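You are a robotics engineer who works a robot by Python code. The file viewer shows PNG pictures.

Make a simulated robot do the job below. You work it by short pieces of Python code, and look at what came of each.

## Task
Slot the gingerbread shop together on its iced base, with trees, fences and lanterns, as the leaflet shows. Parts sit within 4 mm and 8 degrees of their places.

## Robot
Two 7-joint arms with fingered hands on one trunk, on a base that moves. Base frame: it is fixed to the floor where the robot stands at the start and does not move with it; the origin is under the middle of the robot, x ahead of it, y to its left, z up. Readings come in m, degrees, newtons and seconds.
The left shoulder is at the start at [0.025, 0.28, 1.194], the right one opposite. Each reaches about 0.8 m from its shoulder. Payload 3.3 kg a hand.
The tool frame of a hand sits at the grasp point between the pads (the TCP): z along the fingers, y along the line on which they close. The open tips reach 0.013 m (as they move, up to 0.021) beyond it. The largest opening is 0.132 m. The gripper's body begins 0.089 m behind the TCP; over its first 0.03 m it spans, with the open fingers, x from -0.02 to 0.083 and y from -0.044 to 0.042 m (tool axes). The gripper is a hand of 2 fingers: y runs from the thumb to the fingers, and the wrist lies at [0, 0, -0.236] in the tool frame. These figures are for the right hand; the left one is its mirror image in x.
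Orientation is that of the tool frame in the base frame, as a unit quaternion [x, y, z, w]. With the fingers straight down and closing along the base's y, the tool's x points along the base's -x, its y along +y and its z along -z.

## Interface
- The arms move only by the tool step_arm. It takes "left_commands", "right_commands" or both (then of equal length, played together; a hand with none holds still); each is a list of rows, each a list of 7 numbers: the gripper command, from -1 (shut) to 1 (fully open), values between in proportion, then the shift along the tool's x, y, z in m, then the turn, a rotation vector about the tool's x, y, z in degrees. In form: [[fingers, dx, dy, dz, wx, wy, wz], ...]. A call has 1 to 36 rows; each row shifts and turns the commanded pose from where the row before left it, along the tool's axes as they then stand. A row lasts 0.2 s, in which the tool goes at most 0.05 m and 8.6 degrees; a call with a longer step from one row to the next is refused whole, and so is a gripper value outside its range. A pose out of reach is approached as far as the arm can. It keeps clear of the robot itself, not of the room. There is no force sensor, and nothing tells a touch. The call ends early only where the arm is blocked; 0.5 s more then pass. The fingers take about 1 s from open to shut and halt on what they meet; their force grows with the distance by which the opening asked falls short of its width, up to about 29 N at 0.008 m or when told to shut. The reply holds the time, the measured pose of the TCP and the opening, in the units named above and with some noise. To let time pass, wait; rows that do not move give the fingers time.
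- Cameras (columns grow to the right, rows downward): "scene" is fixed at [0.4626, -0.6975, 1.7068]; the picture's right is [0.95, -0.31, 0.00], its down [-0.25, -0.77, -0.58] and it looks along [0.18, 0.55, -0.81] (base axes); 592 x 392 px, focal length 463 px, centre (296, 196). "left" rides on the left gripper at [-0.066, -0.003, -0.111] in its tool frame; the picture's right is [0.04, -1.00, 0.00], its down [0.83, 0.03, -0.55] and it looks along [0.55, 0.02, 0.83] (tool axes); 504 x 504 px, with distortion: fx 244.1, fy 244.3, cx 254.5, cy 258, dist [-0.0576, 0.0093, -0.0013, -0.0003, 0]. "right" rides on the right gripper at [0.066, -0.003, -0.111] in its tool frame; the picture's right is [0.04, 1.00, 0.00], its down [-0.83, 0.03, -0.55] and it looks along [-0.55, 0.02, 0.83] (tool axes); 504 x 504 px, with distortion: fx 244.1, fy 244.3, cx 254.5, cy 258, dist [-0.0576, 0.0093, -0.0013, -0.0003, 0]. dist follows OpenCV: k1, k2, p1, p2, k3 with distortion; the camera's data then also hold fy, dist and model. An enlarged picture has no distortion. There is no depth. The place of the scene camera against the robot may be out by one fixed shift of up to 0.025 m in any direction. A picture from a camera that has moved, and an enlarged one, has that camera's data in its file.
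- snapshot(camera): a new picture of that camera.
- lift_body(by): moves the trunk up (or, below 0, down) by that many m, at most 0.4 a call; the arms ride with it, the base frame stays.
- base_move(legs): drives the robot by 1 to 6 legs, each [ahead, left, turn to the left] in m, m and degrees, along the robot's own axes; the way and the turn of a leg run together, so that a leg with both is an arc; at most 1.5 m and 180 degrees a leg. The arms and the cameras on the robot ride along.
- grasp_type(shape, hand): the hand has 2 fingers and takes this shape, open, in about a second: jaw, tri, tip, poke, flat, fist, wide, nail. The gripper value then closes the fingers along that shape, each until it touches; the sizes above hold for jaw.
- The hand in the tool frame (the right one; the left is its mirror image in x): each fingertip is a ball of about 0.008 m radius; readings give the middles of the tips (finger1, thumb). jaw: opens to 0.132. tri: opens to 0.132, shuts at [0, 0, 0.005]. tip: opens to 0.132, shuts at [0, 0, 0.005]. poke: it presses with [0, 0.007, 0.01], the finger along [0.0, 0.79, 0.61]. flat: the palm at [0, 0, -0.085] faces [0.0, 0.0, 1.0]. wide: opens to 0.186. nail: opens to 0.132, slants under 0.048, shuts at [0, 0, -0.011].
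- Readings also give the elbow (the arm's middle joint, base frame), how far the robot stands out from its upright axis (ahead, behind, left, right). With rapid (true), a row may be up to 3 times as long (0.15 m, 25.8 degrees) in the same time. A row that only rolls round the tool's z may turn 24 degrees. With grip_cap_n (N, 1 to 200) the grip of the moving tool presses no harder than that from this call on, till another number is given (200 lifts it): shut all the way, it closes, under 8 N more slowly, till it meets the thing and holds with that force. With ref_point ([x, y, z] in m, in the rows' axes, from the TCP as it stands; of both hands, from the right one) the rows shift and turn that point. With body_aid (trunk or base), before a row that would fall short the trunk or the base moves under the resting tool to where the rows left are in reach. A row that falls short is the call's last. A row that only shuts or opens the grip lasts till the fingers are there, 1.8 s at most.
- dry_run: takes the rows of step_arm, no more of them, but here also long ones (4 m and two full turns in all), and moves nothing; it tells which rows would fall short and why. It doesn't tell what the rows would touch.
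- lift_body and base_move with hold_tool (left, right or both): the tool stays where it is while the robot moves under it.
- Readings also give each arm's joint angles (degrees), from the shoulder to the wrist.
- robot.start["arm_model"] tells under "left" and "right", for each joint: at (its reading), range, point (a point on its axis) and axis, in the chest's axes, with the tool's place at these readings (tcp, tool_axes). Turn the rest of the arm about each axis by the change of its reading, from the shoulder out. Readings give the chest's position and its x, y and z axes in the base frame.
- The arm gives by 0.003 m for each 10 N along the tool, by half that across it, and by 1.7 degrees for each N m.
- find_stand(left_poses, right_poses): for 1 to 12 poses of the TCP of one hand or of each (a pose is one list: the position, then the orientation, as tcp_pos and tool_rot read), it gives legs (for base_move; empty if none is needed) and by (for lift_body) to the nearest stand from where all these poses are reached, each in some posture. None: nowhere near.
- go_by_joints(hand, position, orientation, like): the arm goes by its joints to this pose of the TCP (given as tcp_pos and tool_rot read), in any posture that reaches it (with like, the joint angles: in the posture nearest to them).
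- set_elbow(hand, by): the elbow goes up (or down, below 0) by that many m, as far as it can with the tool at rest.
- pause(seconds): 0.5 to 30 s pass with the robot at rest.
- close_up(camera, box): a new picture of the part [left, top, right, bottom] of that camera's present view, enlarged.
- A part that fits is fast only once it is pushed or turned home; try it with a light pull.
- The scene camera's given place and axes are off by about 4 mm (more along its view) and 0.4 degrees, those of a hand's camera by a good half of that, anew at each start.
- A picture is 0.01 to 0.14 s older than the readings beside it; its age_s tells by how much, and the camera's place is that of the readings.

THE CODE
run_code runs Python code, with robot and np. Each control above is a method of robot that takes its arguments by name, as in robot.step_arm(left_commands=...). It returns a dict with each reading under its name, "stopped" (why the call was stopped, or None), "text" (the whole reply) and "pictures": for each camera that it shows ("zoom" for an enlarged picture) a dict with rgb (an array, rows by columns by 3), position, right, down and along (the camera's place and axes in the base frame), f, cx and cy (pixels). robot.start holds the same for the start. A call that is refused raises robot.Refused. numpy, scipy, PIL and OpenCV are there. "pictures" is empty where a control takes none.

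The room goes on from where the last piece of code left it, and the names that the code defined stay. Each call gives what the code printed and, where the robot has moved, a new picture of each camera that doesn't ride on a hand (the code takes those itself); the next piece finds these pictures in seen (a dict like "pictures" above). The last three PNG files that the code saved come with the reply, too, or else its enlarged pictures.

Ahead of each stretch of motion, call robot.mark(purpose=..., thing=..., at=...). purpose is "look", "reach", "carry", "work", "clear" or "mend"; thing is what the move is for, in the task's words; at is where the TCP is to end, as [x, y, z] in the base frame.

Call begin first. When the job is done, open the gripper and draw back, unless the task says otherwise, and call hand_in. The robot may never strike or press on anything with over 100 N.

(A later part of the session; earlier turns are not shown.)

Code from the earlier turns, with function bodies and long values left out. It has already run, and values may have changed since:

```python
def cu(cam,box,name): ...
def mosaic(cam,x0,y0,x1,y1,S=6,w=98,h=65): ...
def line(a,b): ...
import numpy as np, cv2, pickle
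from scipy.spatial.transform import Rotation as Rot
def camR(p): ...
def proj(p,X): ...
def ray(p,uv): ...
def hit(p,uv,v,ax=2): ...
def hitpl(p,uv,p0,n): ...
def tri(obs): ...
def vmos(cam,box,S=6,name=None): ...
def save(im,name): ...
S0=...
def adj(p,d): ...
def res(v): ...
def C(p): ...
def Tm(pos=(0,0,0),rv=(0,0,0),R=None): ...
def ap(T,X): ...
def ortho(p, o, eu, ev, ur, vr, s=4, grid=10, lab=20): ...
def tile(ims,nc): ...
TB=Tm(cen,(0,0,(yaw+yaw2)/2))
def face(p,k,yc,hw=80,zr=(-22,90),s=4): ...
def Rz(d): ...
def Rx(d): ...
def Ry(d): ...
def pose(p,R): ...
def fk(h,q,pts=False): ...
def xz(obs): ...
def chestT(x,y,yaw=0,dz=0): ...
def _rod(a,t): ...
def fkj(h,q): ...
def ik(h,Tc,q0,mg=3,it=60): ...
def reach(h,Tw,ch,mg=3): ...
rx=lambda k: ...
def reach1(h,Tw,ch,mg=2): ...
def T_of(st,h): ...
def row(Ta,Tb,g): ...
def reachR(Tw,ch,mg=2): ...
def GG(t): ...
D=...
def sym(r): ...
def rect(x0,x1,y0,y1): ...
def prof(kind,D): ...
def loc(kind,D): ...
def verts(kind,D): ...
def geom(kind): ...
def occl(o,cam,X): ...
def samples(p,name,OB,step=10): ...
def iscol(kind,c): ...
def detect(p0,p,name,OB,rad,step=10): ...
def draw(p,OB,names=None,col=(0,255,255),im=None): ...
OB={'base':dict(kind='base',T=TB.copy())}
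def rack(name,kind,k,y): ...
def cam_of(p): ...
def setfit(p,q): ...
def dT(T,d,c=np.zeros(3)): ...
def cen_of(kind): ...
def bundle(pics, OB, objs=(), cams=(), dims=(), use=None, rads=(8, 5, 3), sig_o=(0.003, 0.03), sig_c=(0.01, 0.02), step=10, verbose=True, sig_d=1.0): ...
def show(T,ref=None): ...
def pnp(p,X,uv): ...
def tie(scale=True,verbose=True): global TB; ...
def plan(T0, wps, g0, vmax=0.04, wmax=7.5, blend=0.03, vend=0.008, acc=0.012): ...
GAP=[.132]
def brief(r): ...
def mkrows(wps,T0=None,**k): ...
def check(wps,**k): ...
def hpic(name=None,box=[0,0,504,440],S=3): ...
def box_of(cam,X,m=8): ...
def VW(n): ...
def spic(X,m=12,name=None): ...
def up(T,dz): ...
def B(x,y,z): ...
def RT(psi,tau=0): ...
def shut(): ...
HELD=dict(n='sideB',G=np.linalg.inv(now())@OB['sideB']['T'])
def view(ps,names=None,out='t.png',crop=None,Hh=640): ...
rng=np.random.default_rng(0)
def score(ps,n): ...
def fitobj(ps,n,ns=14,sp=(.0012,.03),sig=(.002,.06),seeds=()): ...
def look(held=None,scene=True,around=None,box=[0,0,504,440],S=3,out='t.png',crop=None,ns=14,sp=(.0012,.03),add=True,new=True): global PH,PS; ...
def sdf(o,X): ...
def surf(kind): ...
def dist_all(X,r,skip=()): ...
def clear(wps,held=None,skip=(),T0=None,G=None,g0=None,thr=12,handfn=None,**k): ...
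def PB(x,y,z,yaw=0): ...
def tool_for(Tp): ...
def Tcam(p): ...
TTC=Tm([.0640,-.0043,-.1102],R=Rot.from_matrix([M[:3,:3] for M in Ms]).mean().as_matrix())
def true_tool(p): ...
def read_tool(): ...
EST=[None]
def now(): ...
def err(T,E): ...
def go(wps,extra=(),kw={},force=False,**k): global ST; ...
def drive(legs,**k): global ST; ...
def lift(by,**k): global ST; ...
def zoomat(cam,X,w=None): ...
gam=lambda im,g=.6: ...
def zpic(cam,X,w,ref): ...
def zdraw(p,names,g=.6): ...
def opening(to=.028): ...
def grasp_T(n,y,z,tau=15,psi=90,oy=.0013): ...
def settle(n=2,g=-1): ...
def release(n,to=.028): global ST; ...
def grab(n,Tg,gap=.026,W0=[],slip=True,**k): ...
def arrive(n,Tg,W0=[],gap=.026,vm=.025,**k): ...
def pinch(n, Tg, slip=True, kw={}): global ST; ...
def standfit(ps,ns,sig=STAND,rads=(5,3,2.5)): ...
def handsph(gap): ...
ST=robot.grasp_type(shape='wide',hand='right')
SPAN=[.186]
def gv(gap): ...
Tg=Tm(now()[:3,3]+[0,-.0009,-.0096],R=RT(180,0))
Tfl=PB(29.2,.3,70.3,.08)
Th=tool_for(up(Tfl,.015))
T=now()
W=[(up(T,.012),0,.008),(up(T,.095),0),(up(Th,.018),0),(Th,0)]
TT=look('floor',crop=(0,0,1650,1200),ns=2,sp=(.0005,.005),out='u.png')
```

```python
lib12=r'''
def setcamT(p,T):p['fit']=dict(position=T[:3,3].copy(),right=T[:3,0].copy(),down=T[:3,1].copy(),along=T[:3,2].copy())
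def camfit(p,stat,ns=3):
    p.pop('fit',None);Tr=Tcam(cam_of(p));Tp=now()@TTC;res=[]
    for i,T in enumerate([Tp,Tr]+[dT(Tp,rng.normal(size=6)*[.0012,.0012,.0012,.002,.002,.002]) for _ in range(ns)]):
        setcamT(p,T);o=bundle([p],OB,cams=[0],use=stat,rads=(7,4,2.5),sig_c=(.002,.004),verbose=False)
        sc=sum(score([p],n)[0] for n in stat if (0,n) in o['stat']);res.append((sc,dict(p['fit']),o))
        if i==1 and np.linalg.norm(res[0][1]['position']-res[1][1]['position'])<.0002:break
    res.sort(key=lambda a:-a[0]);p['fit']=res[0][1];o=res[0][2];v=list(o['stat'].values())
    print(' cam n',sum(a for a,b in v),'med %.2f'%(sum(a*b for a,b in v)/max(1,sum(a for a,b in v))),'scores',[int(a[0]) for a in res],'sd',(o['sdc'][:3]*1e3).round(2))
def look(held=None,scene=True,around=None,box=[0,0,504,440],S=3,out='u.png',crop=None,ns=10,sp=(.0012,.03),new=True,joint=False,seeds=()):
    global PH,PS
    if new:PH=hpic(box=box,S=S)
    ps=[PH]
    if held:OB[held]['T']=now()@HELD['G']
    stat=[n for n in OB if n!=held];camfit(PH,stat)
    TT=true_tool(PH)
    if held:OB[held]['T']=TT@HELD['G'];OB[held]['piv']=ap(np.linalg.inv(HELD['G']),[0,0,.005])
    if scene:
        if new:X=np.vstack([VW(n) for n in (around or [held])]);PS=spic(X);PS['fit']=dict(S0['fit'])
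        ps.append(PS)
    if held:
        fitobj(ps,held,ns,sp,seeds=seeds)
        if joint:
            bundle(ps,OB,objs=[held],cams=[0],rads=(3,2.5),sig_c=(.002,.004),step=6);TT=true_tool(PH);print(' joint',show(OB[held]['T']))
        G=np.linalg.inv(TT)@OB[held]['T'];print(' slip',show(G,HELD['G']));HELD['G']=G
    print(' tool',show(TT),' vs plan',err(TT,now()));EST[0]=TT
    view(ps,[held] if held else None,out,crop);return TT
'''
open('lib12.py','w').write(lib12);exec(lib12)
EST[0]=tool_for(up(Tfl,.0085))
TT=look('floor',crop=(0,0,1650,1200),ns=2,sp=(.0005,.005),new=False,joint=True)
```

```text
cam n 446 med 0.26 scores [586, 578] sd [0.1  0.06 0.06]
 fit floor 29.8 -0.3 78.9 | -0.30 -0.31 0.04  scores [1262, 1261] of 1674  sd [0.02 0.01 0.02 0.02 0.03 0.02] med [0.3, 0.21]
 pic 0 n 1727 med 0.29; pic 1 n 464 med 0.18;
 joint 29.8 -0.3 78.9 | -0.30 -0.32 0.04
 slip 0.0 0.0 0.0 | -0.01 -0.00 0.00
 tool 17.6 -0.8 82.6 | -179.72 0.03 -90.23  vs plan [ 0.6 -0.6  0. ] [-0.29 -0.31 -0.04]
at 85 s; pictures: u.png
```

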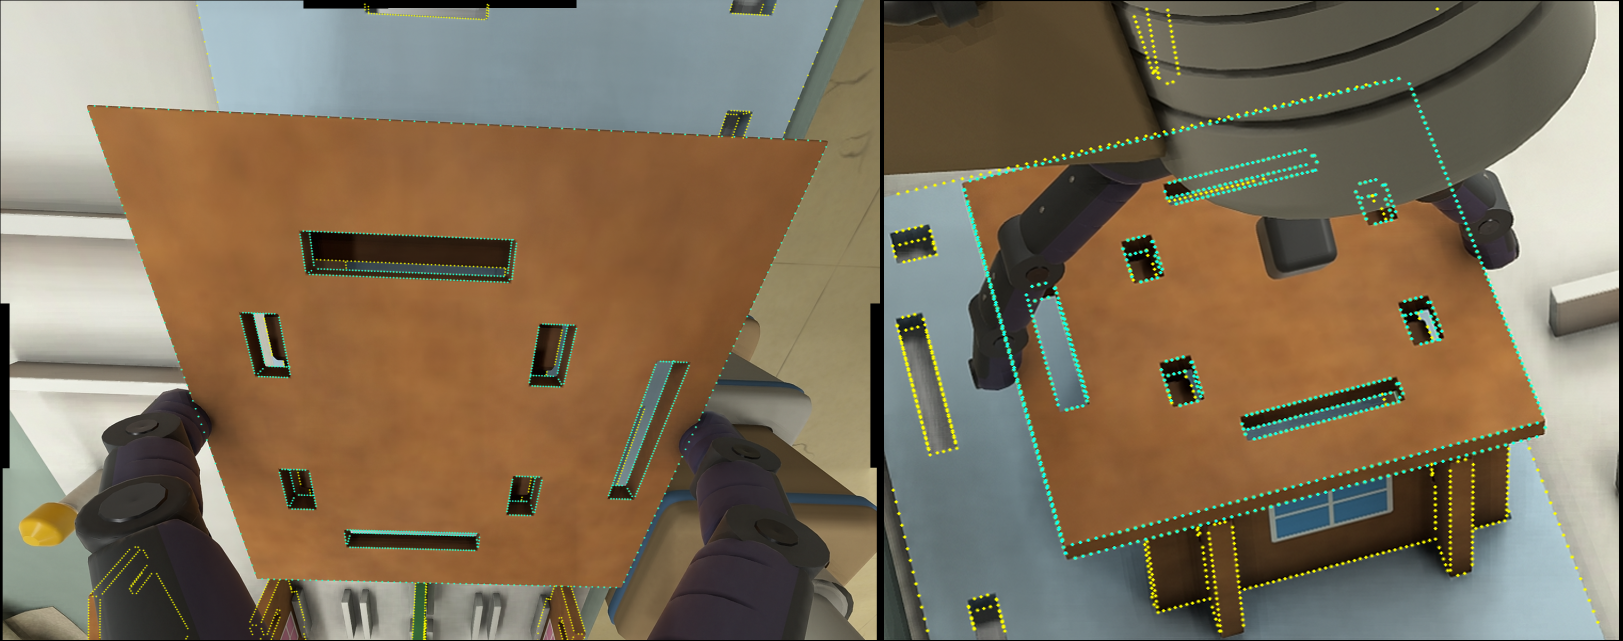

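```python
def shiftB(dx,dy,dz,T=None):return Tm(TB[:3,:3]@np.array([dx,dy,dz])/1000)@(now() if T is None else T)
go([(shiftB(-.5,.5,-.5),0,.001),(shiftB(-.5,.5,-4),0,.002)],vend=.002,blend=0,extra=settle(1));Tcmd=now().copy()
TT=look('floor',crop=(0,0,1650,1200),ns=2,sp=(.0005,.005))
```

```text
go t 85.4 rows 4 miss [-0.1 -0.7 -1.8] [-0.02  0.04 -0.05] gap 0.1503 q [115, 35, -114, 137, -69, 5, 10] 
 cam n 449 med 0.30 scores [582, 581] sd [0.1  0.06 0.06]
 fit floor 29.3 0.7 74.5 | -0.28 -0.29 0.05  scores [1241, 1236] of 1674  sd [0.02 0.01 0.02 0.02 0.03 0.02] med [0.33, 0.24]
 slip 0.0 -0.0 -0.0 | 0.00 -0.02 -0.00
 tool 17.2 0.2 78.3 | -179.76 0.05 -90.22  vs plan [ 0.   0.5 -0.3] [0.02 0.04 0.01]
at 85 s; pictures: scene, u.png
```

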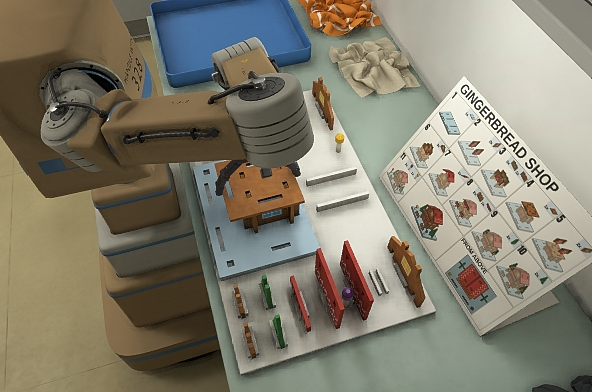

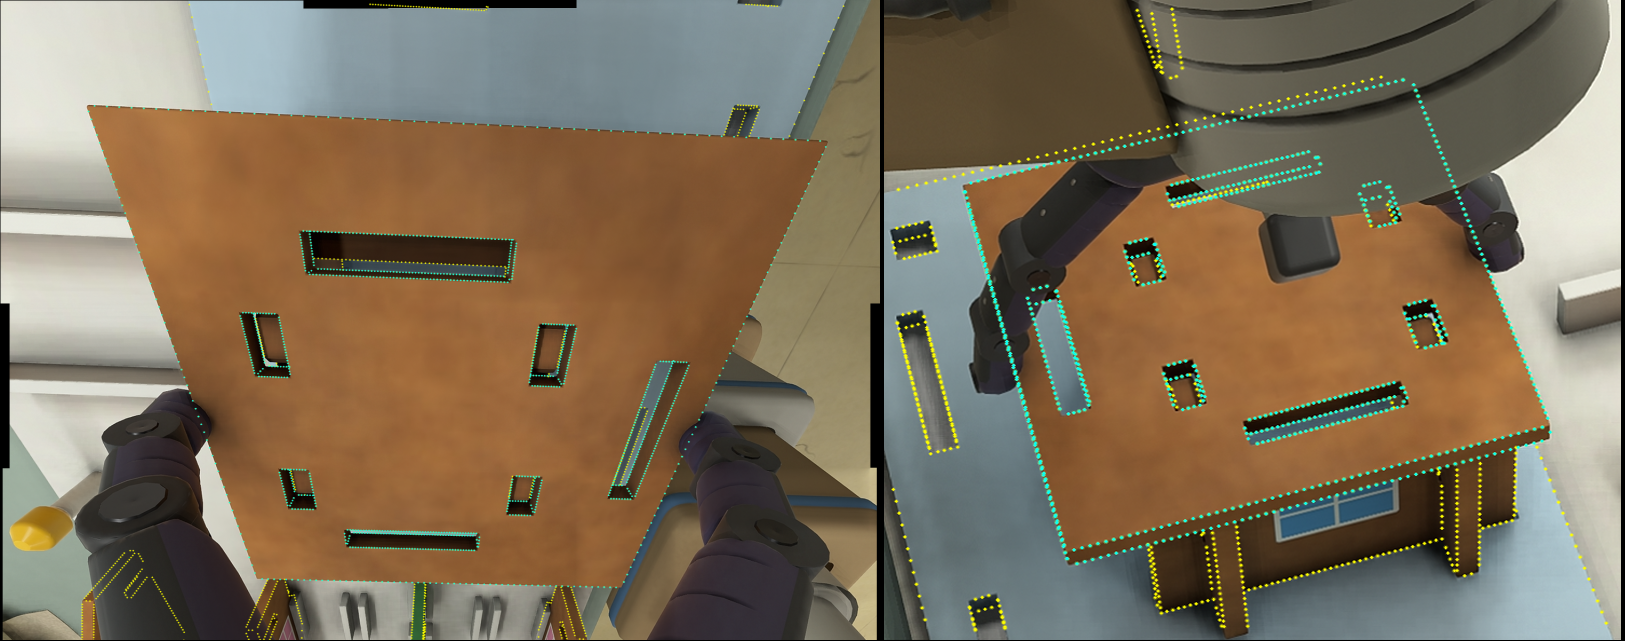

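```python
go([(shiftB(0,-.4,-5),0)],vmax=.003,vend=.002,extra=settle(1))
robot.mark(purpose='clear',thing='floor plate',at=shiftB(0,0,60)[:3,3].round(3).tolist())
ST=robot.step_arm(right_commands=[[gv(g),0,0,0,0,0,0] for g in(.150,.156,.168)]);GAP[0]=.168
def chest_now():
    return Tm(ST['chest position'],R=Rot.from_matrix(np.array(ST['chest axes']).T).as_matrix())
ch=chest_now()
for t in(8,15):
  for k,(p,Rm) in {'k0':(B(-82,250,27),RT(90,t)),'k0u':(B(-82,250,130),RT(90,t)),'k4':(B(142,250,27),RT(90,t)),'k4u':(B(142,250,130),RT(90,t)),'l0':(B(29,50,115),RT(0,t)),'r0':(B(29,-50,115),RT(0,t)),'r0u':(B(29,-50,180),RT(0,t)),'l180':(B(29,50,115),RT(180,t)),'r180':(B(29,-50,115),RT(180,t))}.items():
    q,e=reachR(Tm(p,R=Rm),ch);print(t,k,q.round(0),round(e*1000,1))
```

```text
go t 86.1 rows 3 miss [-0.2 -0.3  0.6] [-0.08  0.02  0.04] gap 0.1504 q [114, 35, -114, 136, -69, 4, 9] 
8 k0 [  97.  -15. -103.  118.  -69.   -7.   42.] 0.0
8 k0u [113. -11. -88. 123. -71.  11.  48.] 0.0
8 k4 [  99.  -11. -113.   66.  -61.   18.   -8.] 0.1
8 k4u [ 112.  -10. -108.   69.  -68.   28.   -7.] 0.1
8 l0 [ 116.   24. -103.  138.  -74.    6.  113.] 0.0
8 r0 [ 143.   34. -145.  142.  -47.    4.   92.] 2.5
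8 r0u [ 141.   46. -118.  142.  -70.   20.   93.] 0.1
8 l180 [ 113.   25. -105.  120.  -75.   22.  -85.] 0.0
8 r180 [ 118.   43. -112.  125.  -78.   22. -101.] 0.0
15 k0 [  95.   -9. -104.  125.  -65.  -15.   41.] 0.0
15 k0u [111.  -5. -88. 130. -67.   4.  49.] 0.0
15 k4 [  97.   -3. -110.   74.  -56.   13.   -8.] 0.0
15 k4u [ 109.   -2. -104.   78.  -63.   23.   -5.] 0.0
15 l0 [ 149.   -2. -145.  142.  -24.   -3.  118.] 5.6
15 r0 [ 143.   34. -145.  142.  -47.    0.   92.] 21.0
15 r0u [ 159.   34. -145.  142.  -47.   16.   92.] 17.8
15 l180 [ 112.   24. -107.  112.  -76.   29.  -92.] 0.0
15 r180 [ 117.   40. -114.  116.  -80.   28. -107.] 0.1
at 88 s; pictures: scene
```

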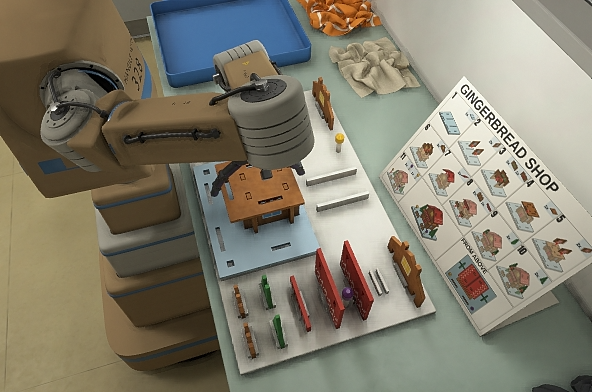

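```python
OB['floor'].pop('piv',None);OB['floor']['T']=PB(29.3,.3,70.2,.05)
go([(Tm(now()[:3,3]+[0,0,.05],R=RT(90,4)),.168)])
ST=robot.grasp_type(shape='jaw',hand='right');SPAN[0]=.132;GAP[0]=.132
TT=look(None,around=['floor'],crop=(0,0,1650,1200));standfit([PH,PS],['floor'],sig=(.001,.01))
Tg=grasp_T('upA',0,D['uH']-11)
W0=[(Tm(B(-55,190,115),R=RT(90,15)),.04),(up(Tg,.06),.028)]
clear(W0+[(Tg,.026)],skip=('upA',));check(W0+[(Tg,.026)])
```

```text
go t 88.5 rows 3 miss [-1.  -0.8  0. ] [-0.11 -0.01 -0.23] gap 0.1678 q [122, 41, -109, 138, -70, 15, 7] 
 cam n 1021 med 0.28 scores [1285, 1285] sd [0.08 0.06 0.05]
 tool 16.5 -0.4 122.5 | 179.90 3.92 -90.21  vs plan [-0.7 -0.1 -0.8] [-0.08  0.1  -0.21]
  floor 29.3 0.2 70.2 | 0.00 0.05 0.08 [(778, 0.19), (415, 0.24)]
 clear(11 rows): all
11 rows: every row is in reach
at 89 s; pictures: scene, u.png
```

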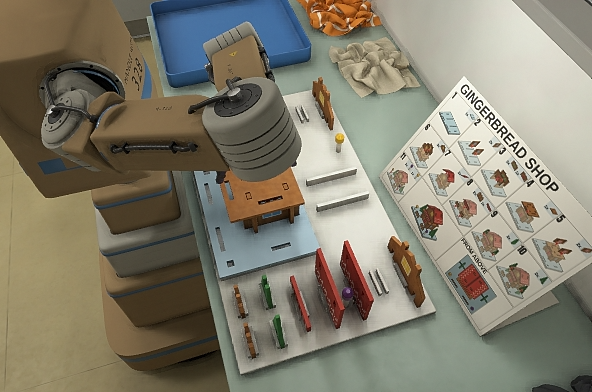

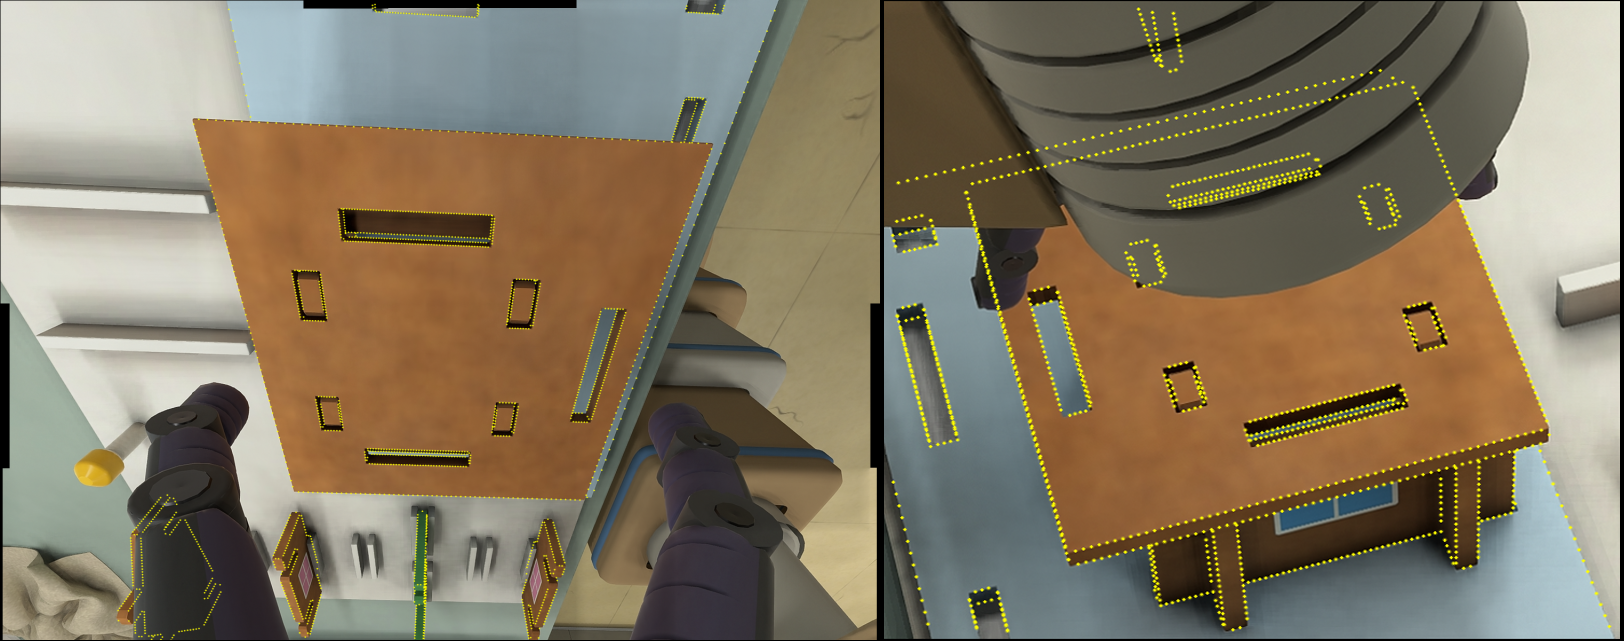

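```python
robot.mark(purpose='reach',thing='upper wall with pink window',at=Tg[:3,3].round(3).tolist())
arrive('upA',Tg,W0,gap=.024)
TT=look(None,scene=False)
pinch('upA',Tg)
Tfl=OB['floor']['T'];TuL=Tfl@Tm(np.array([0,D['hy'],D['t']-D['uT']])/1000,R=Rz(90));print(show(TuL))
Th=tool_for(up(TuL,.016));T=now()
W=[(up(T,.02),0,.012),(up(T,.11),0),(up(Th,.03)@Tm([0,0,0]),0),(Th,0)]
clear(W,'upA');check(W)
```

```text
clear(11 rows): all
go t 92.2 rows 12 miss [ 0.6 -1.2  0.1] [-0.05 -0.15 -0.24] gap 0.0242 q [103, -11, -109, 126, -55, -14, 43] 
 cam n 428 med 0.81 scores [357, 346, 320, 309, 81] sd [0.11 0.14 0.18]
 tool -80.1 250.6 28.4 | -179.43 15.38 -90.36  vs plan [0.5 1.  0.3] [ 0.38 -0.56 -0.51]
  off in tool [1.1 0.5 0. ]
  gap 0.0053 tips [[-0.0004, 0.0104, 0.0043], [0.0006, -0.0081, 0.0028]]
29.2 50.2 70.9 | 0.05 -0.00 90.08
 clear(19 rows): part-tray 4.0@1, part-floor 8.9@19
19 rows: every row is in reach
at 94 s; pictures: scene, u.png
```

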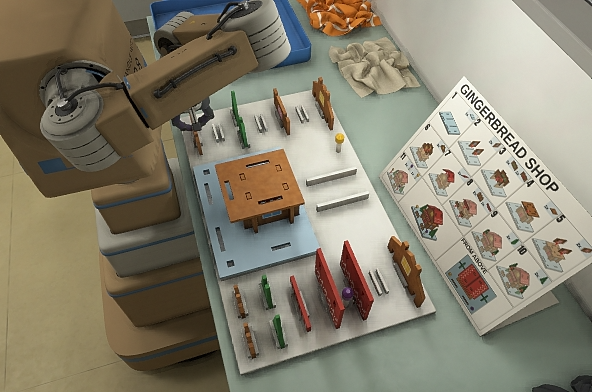

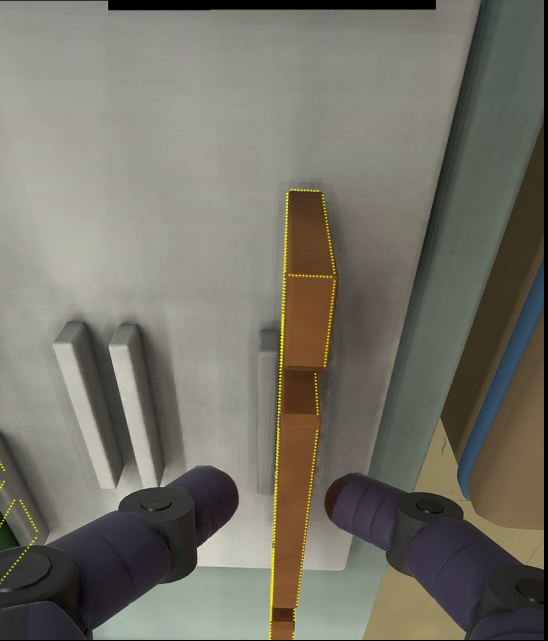

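```python
robot.mark(purpose='carry',thing='upper wall with pink window',at=tool_for(TuL)[:3,3].round(3).tolist())
go(W,extra=settle(),vend=.005)
TT=look('upA',ns=14)
o=bundle([PH,PS],OB,objs=['upA'],use=['upA'],dims=['uL','uT','uH','uD'],rads=(4,3,2.5),step=4);print({k:round(D[k],2) for k in('uL','uT','uH','uD')},o['sdd'],show(OB['upA']['T']))
HELD['G']=np.linalg.inv(now())@OB['upA']['T']
```

```text
go t 98.9 rows 21 miss [ 3.1 -0.5  0.7] [-0.16  0.53  0.6 ] gap 0.0053 q [123, 20, -118, 113, -65, 37, -90] 
 cam n 918 med 0.44 scores [896, 651, 622, 541, 540] sd [0.09 0.07 0.05]
 fit upA 30.4 51.7 88.6 | 1.38 -1.45 89.86  scores [483, 480, 480, 479, 479] of 642  sd [0.02 0.05 0.06 0.09 0.04 0.02] med [0.25, 0.25]
 slip 1.4 0.9 0.2 | 0.70 -1.59 -0.84
 tool 30.6 52.0 133.3 | 179.47 16.07 0.32  vs plan [2.6 0.3 1.5] [-0.13  0.63  0.64]
 pic 0 n 537 med 0.25; pic 1 n 317 med 0.21;
{'uL': np.float64(24.96), 'uT': np.float64(7.15), 'uH': np.float64(56.54), 'uD': np.float64(30.48)} {'uL': np.float64(0.3490567052051072), 'uT': np.float64(0.19834609357750843), 'uH': np.float64(0.16663563723606895), 'uD': np.float64(0.24662507136851922)} 30.5 51.7 88.4 | 1.35 -1.45 89.86
at 99 s; pictures: scene, u.png
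```

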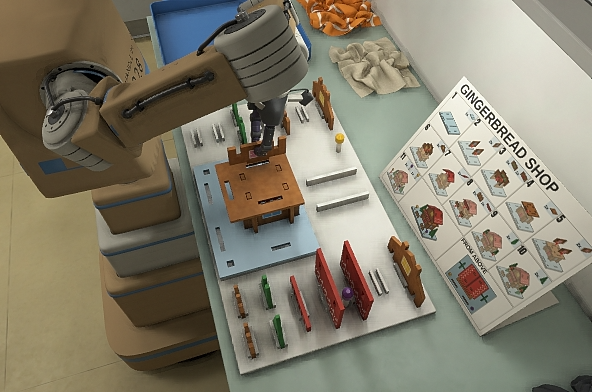

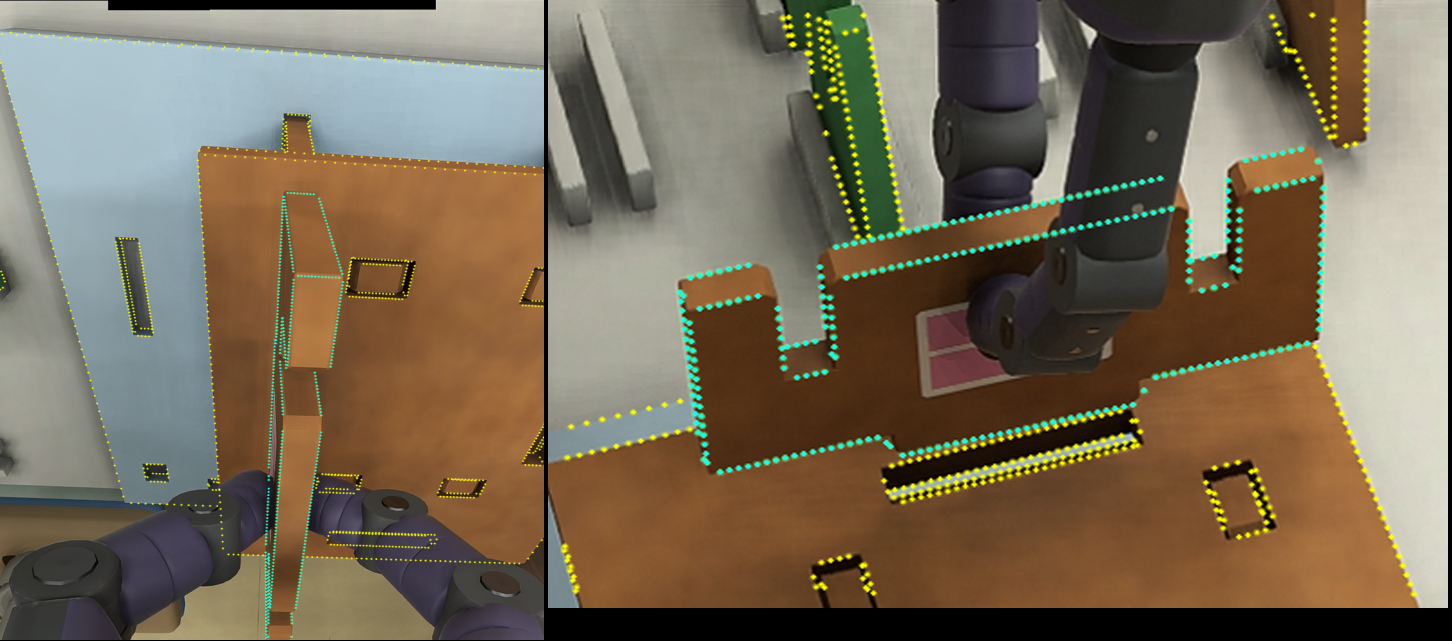

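```python
for k in D:D[k]=float(D[k])
go([(tool_for(up(TuL,.009)),0)],vmax=.004,vend=.002,extra=settle())
TT=look('upA',ns=3);print(show(OB['upA']['T'],TuL))
```

```text
go t 100.0 rows 5 miss [ 1.4  0.2 -0.8] [-0.15  0.03 -0.32] gap 0.0053 q [122, 19, -118, 114, -65, 34, -88] 
 cam n 1028 med 0.36 scores [1085, 675, 630, 609, 261] sd [0.05 0.07 0.04]
 fit upA 29.3 50.6 79.4 | 0.29 0.04 89.73  scores [475, 361, 269] of 644  sd [0.02 0.05 0.06 0.08 0.04 0.02] med [0.28, 0.22]
 slip -0.0 -0.2 0.1 | 0.06 0.02 0.02
 tool 28.3 52.1 124.1 | 177.94 14.96 -0.25  vs plan [-0.   0.5 -0.6] [-0.02  0.18 -0.36]
0.4 -0.0 8.5 | 0.24 0.04 -0.34
at 100 s; pictures: scene, u.png
```

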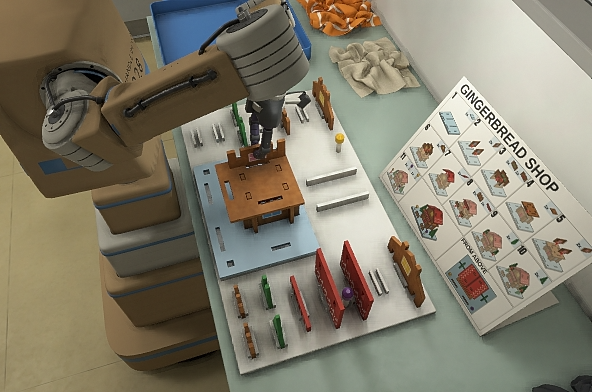

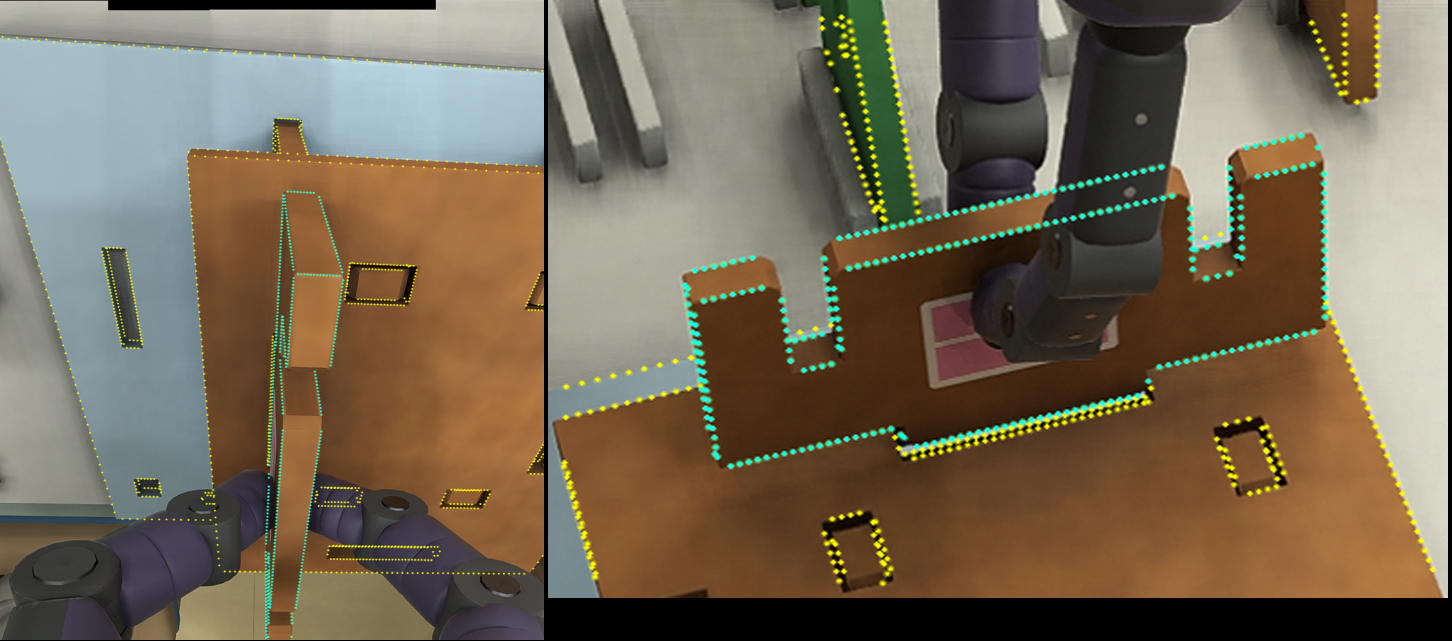

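```python
def insert(n,Tt,over=.0004,v=.003,yaw=True):
    # keep the lean as it is, correct place and yaw, then go straight down
    Tp=OB[n]['T'];dy=Rot.from_matrix(Tt[:3,:3]@Tp[:3,:3].T).as_rotvec()[2] if yaw else 0
    Rm=Rot.from_rotvec([0,0,dy]).as_matrix()@Tp[:3,:3];p1=Tt[:3,3].copy();p1[2]=Tp[2,3]-.0002;p2=Tt[:3,3].copy();p2[2]-=over
    A=tool_for(Tm(p1,R=Rm));Bt=tool_for(Tm(p2,R=Rm))
    global ST
    r0=[row(now(),A,-1)];EST[0]=A;rows=r0+mkrows([(Bt,0)],vmax=v,vend=.0012,acc=.001)+settle(1)
    ST=robot.step_arm(right_commands=rows);EST[0]=Bt;print('insert rows',len(rows),ST['stopped'],'miss',err(read_tool(),Bt),'gap',ST['right_finger_gap'])
    return Bt.copy()
Tcmd=insert('upA',TuL)
TT=look('upA',ns=5);print(show(OB['upA']['T'],TuL))
```

```text
insert rows 6 None miss [ 0.5 -0.2  0. ] [-0.13 -0.03  0.16] gap 0.005
 cam n 1015 med 0.45 scores [1013, 1013] sd [0.05 0.07 0.04]
 fit upA 29.3 50.2 71.2 | 0.13 0.42 90.29  scores [458, 454, 453, 360, 344] of 613  sd [0.02 0.04 0.06 0.08 0.04 0.02] med [0.33, 0.18]
 slip -0.4 -0.0 0.2 | -0.27 0.37 0.08
 tool 28.3 52.0 115.7 | 177.92 15.07 0.22  vs plan [0.1 0.4 0.5] [-0.02  0.1   0.13]
-0.0 -0.1 0.3 | 0.08 0.43 0.22
at 101 s; pictures: scene, u.png
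```

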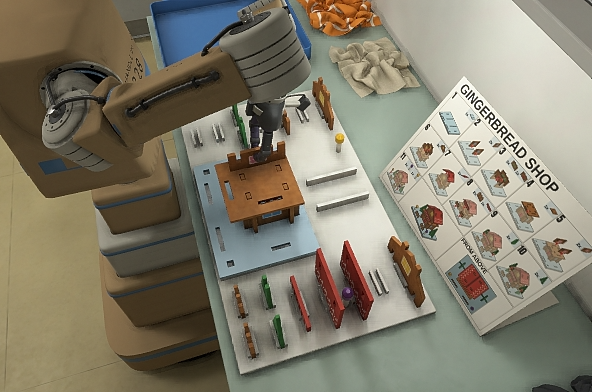

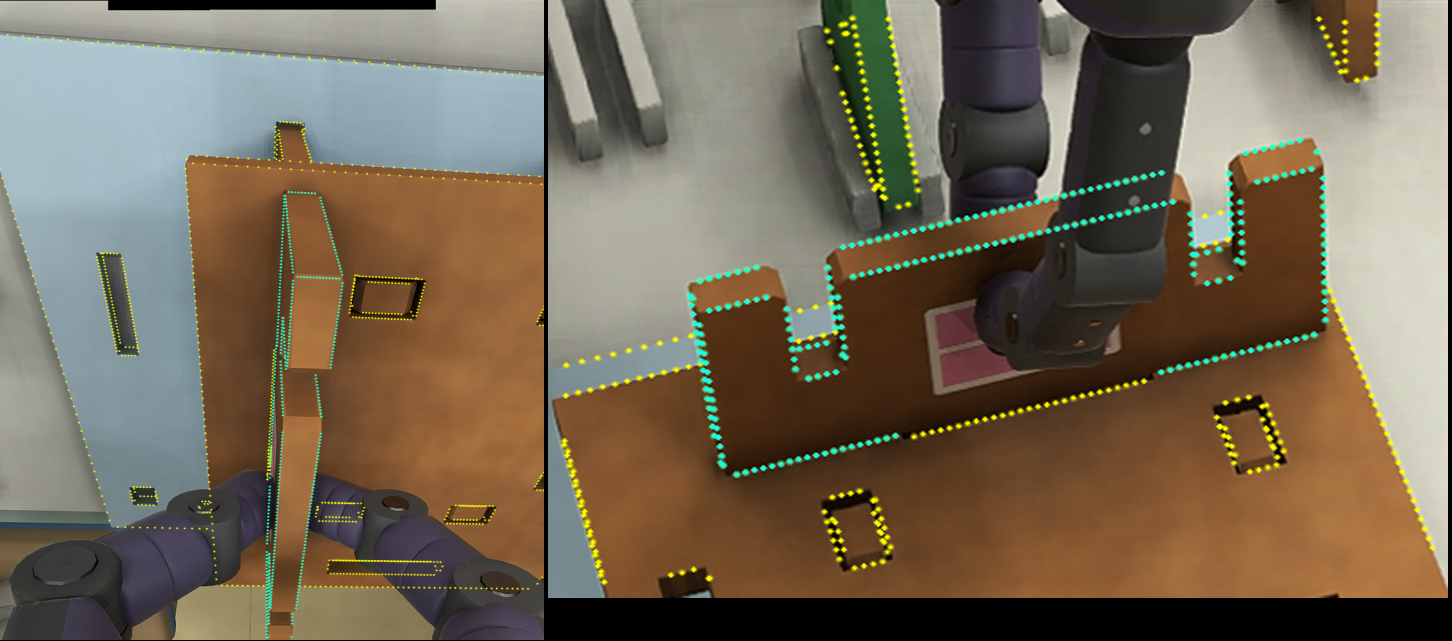

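```python
EST[0]=Tcmd.copy()
robot.mark(purpose='clear',thing='upper wall with pink window',at=up(Tcmd,.04)[:3,3].round(3).tolist())
release('upA');OB['upA']['T']=TuL@Tm([0,0,.0003],R=Rz(.2))
Tg=grasp_T('upB',0,D['uH']-11)
W0=[(up(now(),.045),.028),(Tm(B(120,200,140),R=RT(110,15)),.028),(up(Tg,.06),.026)]
robot.mark(purpose='reach',thing='second upper wall with pink window',at=Tg[:3,3].round(3).tolist())
arrive('upB',Tg,W0,gap=.024)
TT=look(None,around=['upA','floor']);standfit([PS],['upA'])
```

```text
clear(18 rows): hand-upA 8.8@1
go t 107.7 rows 19 miss [ 0.5 -0.3 -2.2] [-0.39 -0.06 -0.14] gap 0.027 q [96, -2, -108, 75, -59, 11, -9] 
 cam n 571 med 0.48 scores [623, 486, 479, 407, 244] sd [0.05 0.06 0.07]
 tool 144.1 249.7 28.1 | -179.91 14.71 -90.07  vs plan [ 1.   0.1 -0.2] [-0.29 -0.09 -0.09]
  upA 29.1 50.5 71.2 | 0.05 -0.00 90.32 [(204, 0.14)]
at 108 s; pictures: scene, u.png
```

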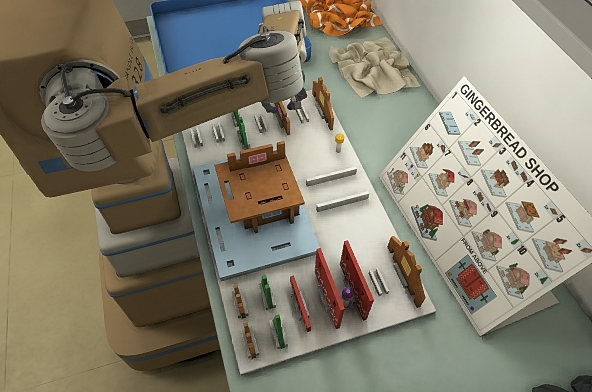

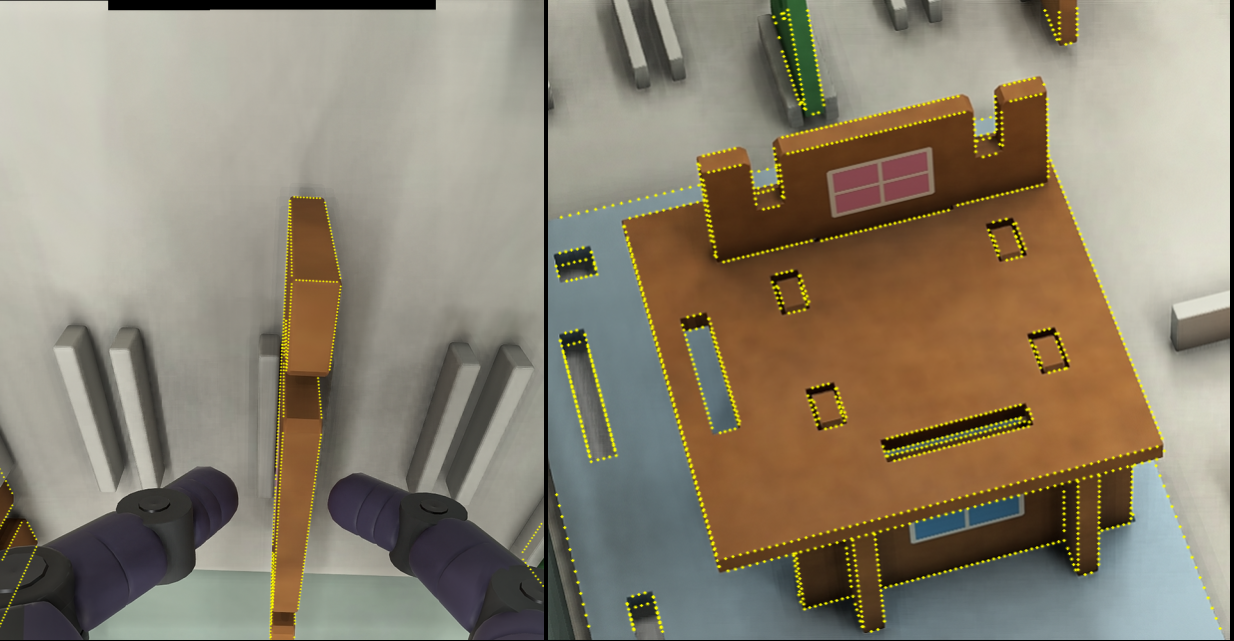

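```python
pinch('upB',Tg)
SL2=np.eye(4)
TuR=OB['floor']['T']@Tm(np.array([0,-D['hy']+.1,D['t']-D['uT']])/1000,R=Rz(90))
Th=tool_for(up(TuR,.014));T=now()
W=[(up(T,.02),0,.012),(up(T,.09),0),(Tm(B(120,90,195),R=RT(140,15)),0),(Tm(B(50,-40,185),R=RT(175,15)),0),(up(Th,.025),0),(Th,0)]
clear(W,'upB')
robot.mark(purpose='carry',thing='second upper wall with pink window',at=tool_for(TuR)[:3,3].round(3).tolist())
go(W,extra=settle(),vend=.005)
TT=look('upB',ns=12);print(show(OB['upB']['T'],TuR))
```

```text
off in tool [ 0.1  1.  -0.2]
  gap 0.0058 tips [[-0.0002, 0.0099, 0.0036], [-0.0002, -0.0091, 0.0033]]
 clear(19 rows): part-tray 4.0@1, part-floor 6.9@19
go t 114.1 rows 21 miss [ 0.3 -3.3 -0.7] [ 0.31 -0.03  0.54] gap 0.0059 q [129, 36, -129, 119, -68, 34, -105] 
 cam n 1257 med 0.44 scores [1265, 1081, 852, 599, 367] sd [0.05 0.07 0.04]
 fit upB 28.9 -50.1 84.4 | 0.17 -1.39 90.01  scores [481, 475, 460, 459, 371] of 642  sd [0.02 0.05 0.07 0.09 0.04 0.02] med [0.29, 0.29]
 slip 1.4 0.4 0.3 | 0.09 -1.03 -0.40
 tool 29.1 -50.7 128.8 | 179.45 14.76 0.44  vs plan [ 0.  -2.2 -0.6] [0.36 0.03 0.33]
-0.5 0.5 13.6 | 0.12 -1.39 -0.07
at 114 s; pictures: scene, u.png
```

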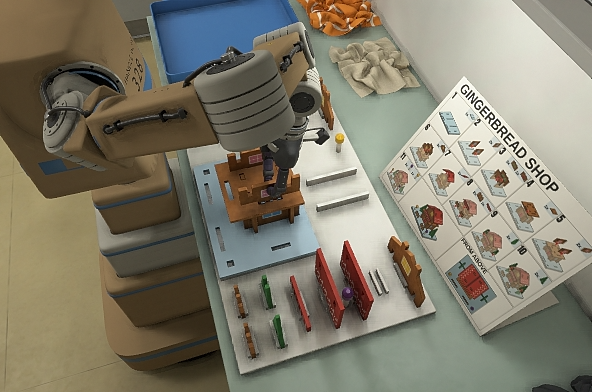

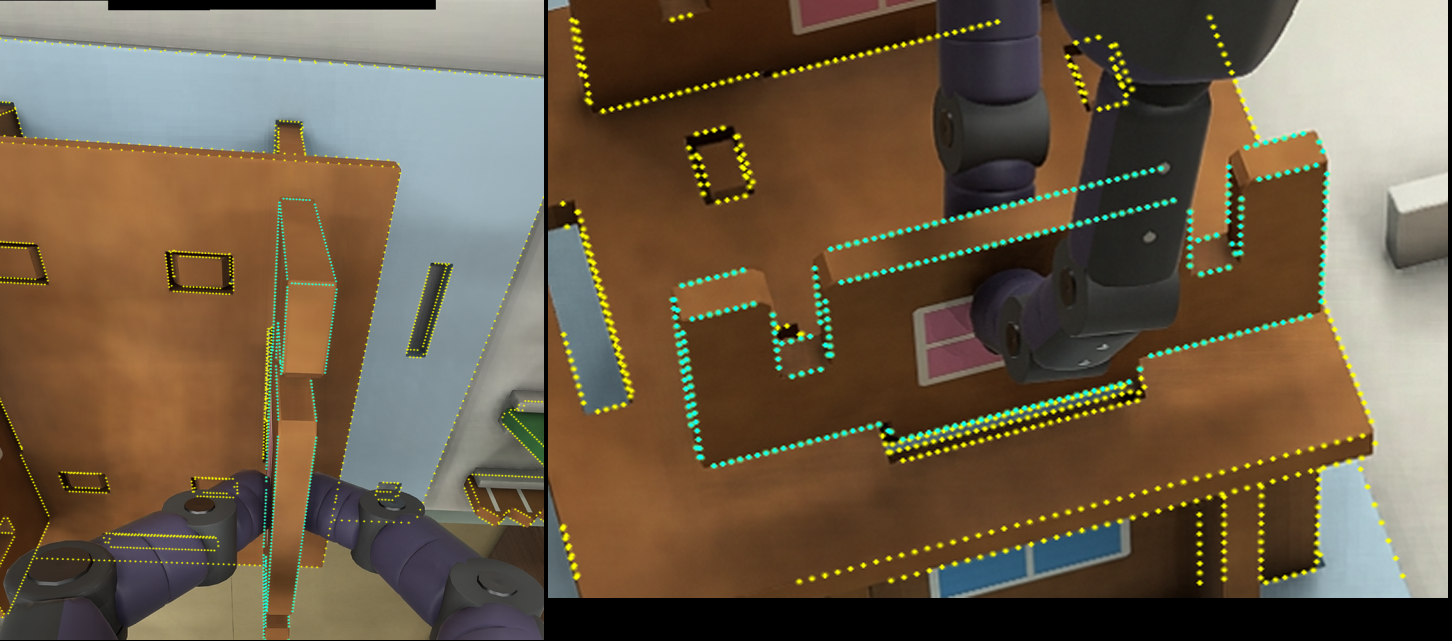

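```python
go([(tool_for(up(TuR,.009)),0)],vmax=.003,vend=.002,extra=settle())
TT=look('upB',ns=3);print(show(OB['upB']['T'],TuR))
e=(np.linalg.inv(TuR)@OB['upB']['T'])[:3,3]*1000
if abs(e[0])<1.0 and abs(e[1])<1.2:
    Tcmd=insert('upB',TuR)
    TT=look('upB',ns=5);print(show(OB['upB']['T'],TuR))
```

```text
go t 115.2 rows 4 miss [-0.7  1.3 -1.2] [-0.01 -0.13 -0.13] gap 0.0059 q [128, 34, -128, 119, -68, 33, -103] 
 cam n 1226 med 0.44 scores [1238, 1236] sd [0.05 0.07 0.04]
 fit upB 29.0 -48.3 79.6 | 0.03 -0.14 89.97  scores [494, 480, 480] of 644  sd [0.02 0.05 0.06 0.09 0.04 0.02] med [0.28, 0.19]
 slip 0.1 -0.1 -0.0 | -0.03 -0.08 -0.03
 tool 29.1 -47.9 124.0 | 178.07 14.65 0.07  vs plan [-0.4  1.2 -0.1] [ 0.05  0.   -0.08]
1.3 0.3 8.8 | -0.03 -0.14 -0.11
at 115 s; pictures: scene, u.png
```

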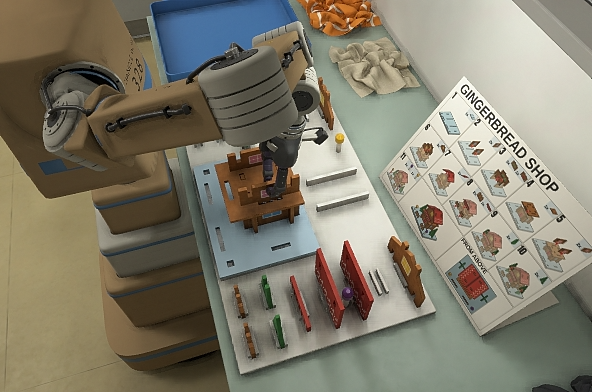

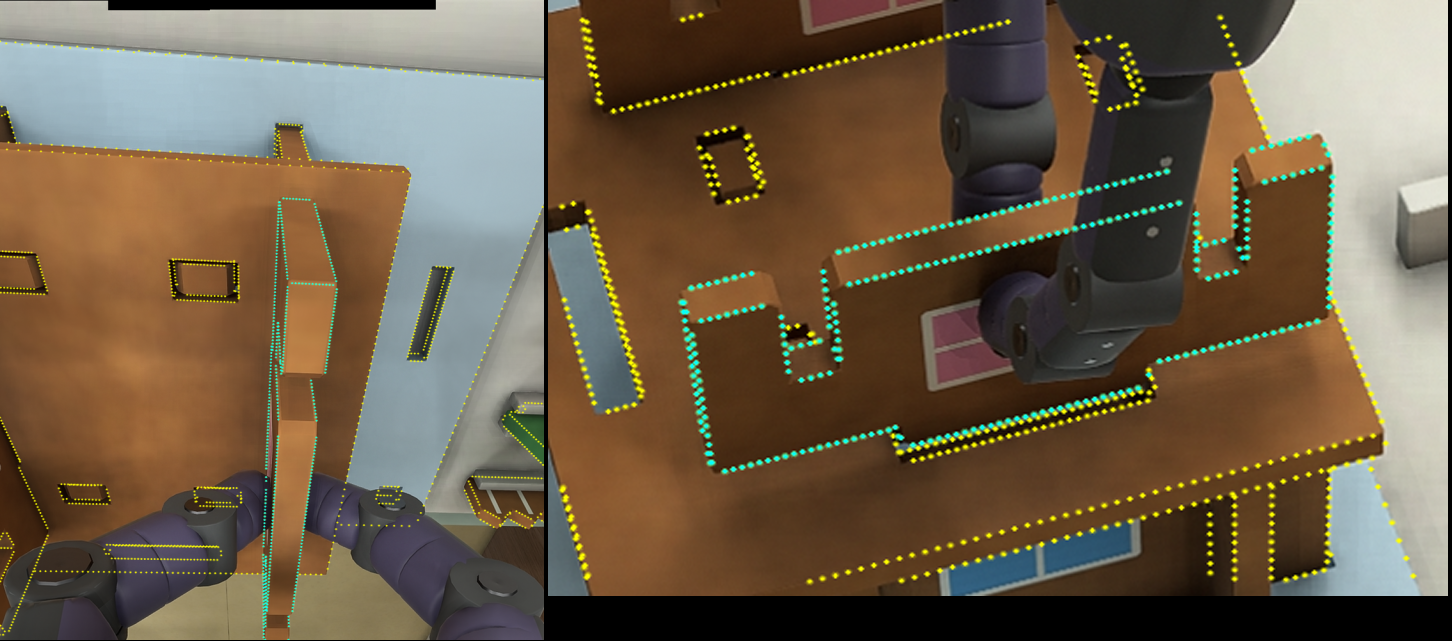

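```python
def enter(n,Tt,dz):
    Tp=OB[n]['T'];d=Tt[:3,3]-Tp[:3,3];A=Tm([d[0],d[1],-.0002])@now();Bt=Tm([d[0],d[1],-dz])@now()
    global ST
    rows=[row(now(),A,-1)];EST[0]=A;rows+=mkrows([(Bt,0)],vmax=.002,vend=.001,acc=.001)+settle(1)
    ST=robot.step_arm(right_commands=rows);EST[0]=Bt;print('enter rows',len(rows),ST['stopped'])
enter('upB',TuR,.0035)
TT=look('upB',ns=3);print(show(OB['upB']['T'],TuR))
e=(np.linalg.inv(TuR)@OB['upB']['T'])[:3,3]*1000
if e[2]<6.5:
    Tcmd=insert('upB',TuR)
    TT=look('upB',ns=5);print(show(OB['upB']['T'],TuR))
```

```text
enter rows 5 None
 cam n 1206 med 0.51 scores [1177, 928, 617, 440, 395] sd [0.06 0.07 0.04]
 fit upB 29.6 -49.9 76.3 | 0.08 -0.08 89.98  scores [448, 440, 245] of 621  sd [0.02 0.05 0.07 0.09 0.04 0.02] med [0.4, 0.33]
 slip -0.1 0.0 0.1 | -0.03 0.07 0.01
 tool 29.7 -49.5 120.5 | 178.08 14.74 0.08  vs plan [ 0.3 -0.3  0. ] [0.01 0.09 0.01]
-0.3 -0.3 5.5 | 0.03 -0.07 -0.09
insert rows 5 None miss [ 1.2 -0.1  0.2] [-0.03 -0.15 -0.04] gap 0.0058
 cam n 1192 med 0.45 scores [1196, 1160, 1133, 706, 452] sd [0.05 0.07 0.04]
 fit upB 29.2 -48.9 71.1 | 0.21 -0.54 89.97  scores [450, 308, 283, 268, 266] of 605  sd [0.02 0.04 0.07 0.08 0.04 0.02] med [0.26, 0.41]
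 slip 0.3 -0.0 0.1 | 0.19 -0.44 -0.01
 tool 29.2 -48.8 115.2 | 178.10 14.68 0.08  vs plan [-0.2  0.4  0.6] [ 0.02 -0.06 -0.1 ]
0.7 0.2 0.3 | 0.16 -0.54 -0.11
at 117 s; pictures: scene, u.png
```

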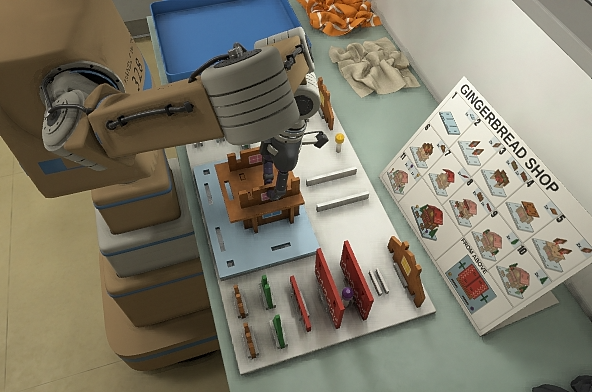

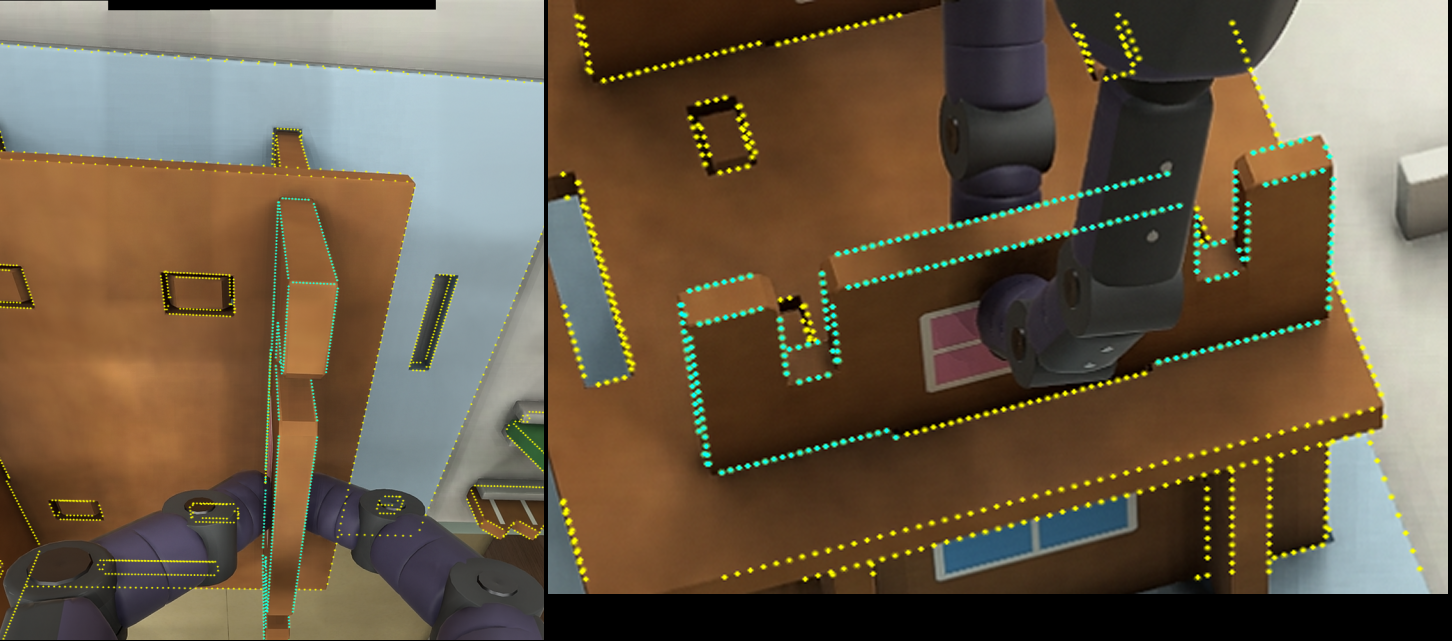

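```python
EST[0]=Tcmd.copy()
robot.mark(purpose='clear',thing='second upper wall with pink window',at=up(Tcmd,.05)[:3,3].round(3).tolist())
release('upB');OB['upB']['T']=TuR@Tm([0.0005,0,.0003],R=Rz(-.1))
Tg=grasp_T('gabL',0,D['gP']-16)
for y in(.17,.2,.23):
    ch=chestT(.30,y);print(y,[round(reachR(T_,ch)[1]*1000,1) for T_ in(Tg,up(Tg,.1),Tm(B(-11,0,210),R=RT(90,15)),Tm(B(-11,0,150),R=RT(90,15)))])
W=[(up(now(),.04),.028),(Tm(B(70,-30,175),R=RT(150,15)),.028)];clear(W);go(W)
robot.mark(purpose='reach',thing='gable with yellow window',at=Tg[:3,3].round(3).tolist())
drive([[0.002,0.09,0]])
W0=[(Tm(B(210,200,150),R=RT(100,15)),.028),(up(Tg,.05),.026)]
clear(W0+[(Tg,.024)],skip=('gabL',));check(W0+[(Tg,.024),(up(Tg,.1),.02)])
```

```text
0.17 [np.float64(0.0), np.float64(0.0), np.float64(0.0), np.float64(0.9)]
0.2 [np.float64(0.0), np.float64(0.0), np.float64(0.1), np.float64(0.0)]
0.23 [np.float64(0.1), np.float64(0.0), np.float64(0.0), np.float64(0.1)]
 clear(8 rows): hand-upB 9.9@1
go t 121.2 rows 8 miss [-0.4 -0.4  0.9] [-0.26 -0.05 -0.04] gap 0.0282 q [131, 36, -124, 108, -70, 42, -82] 
base [0.2991, 0.2082, 0.1] None tool 71.4 61.2 175.7 | 179.73 14.70 -29.83
 clear(13 rows): all
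15 rows: every row is in reach
at 123 s; pictures: scene
```

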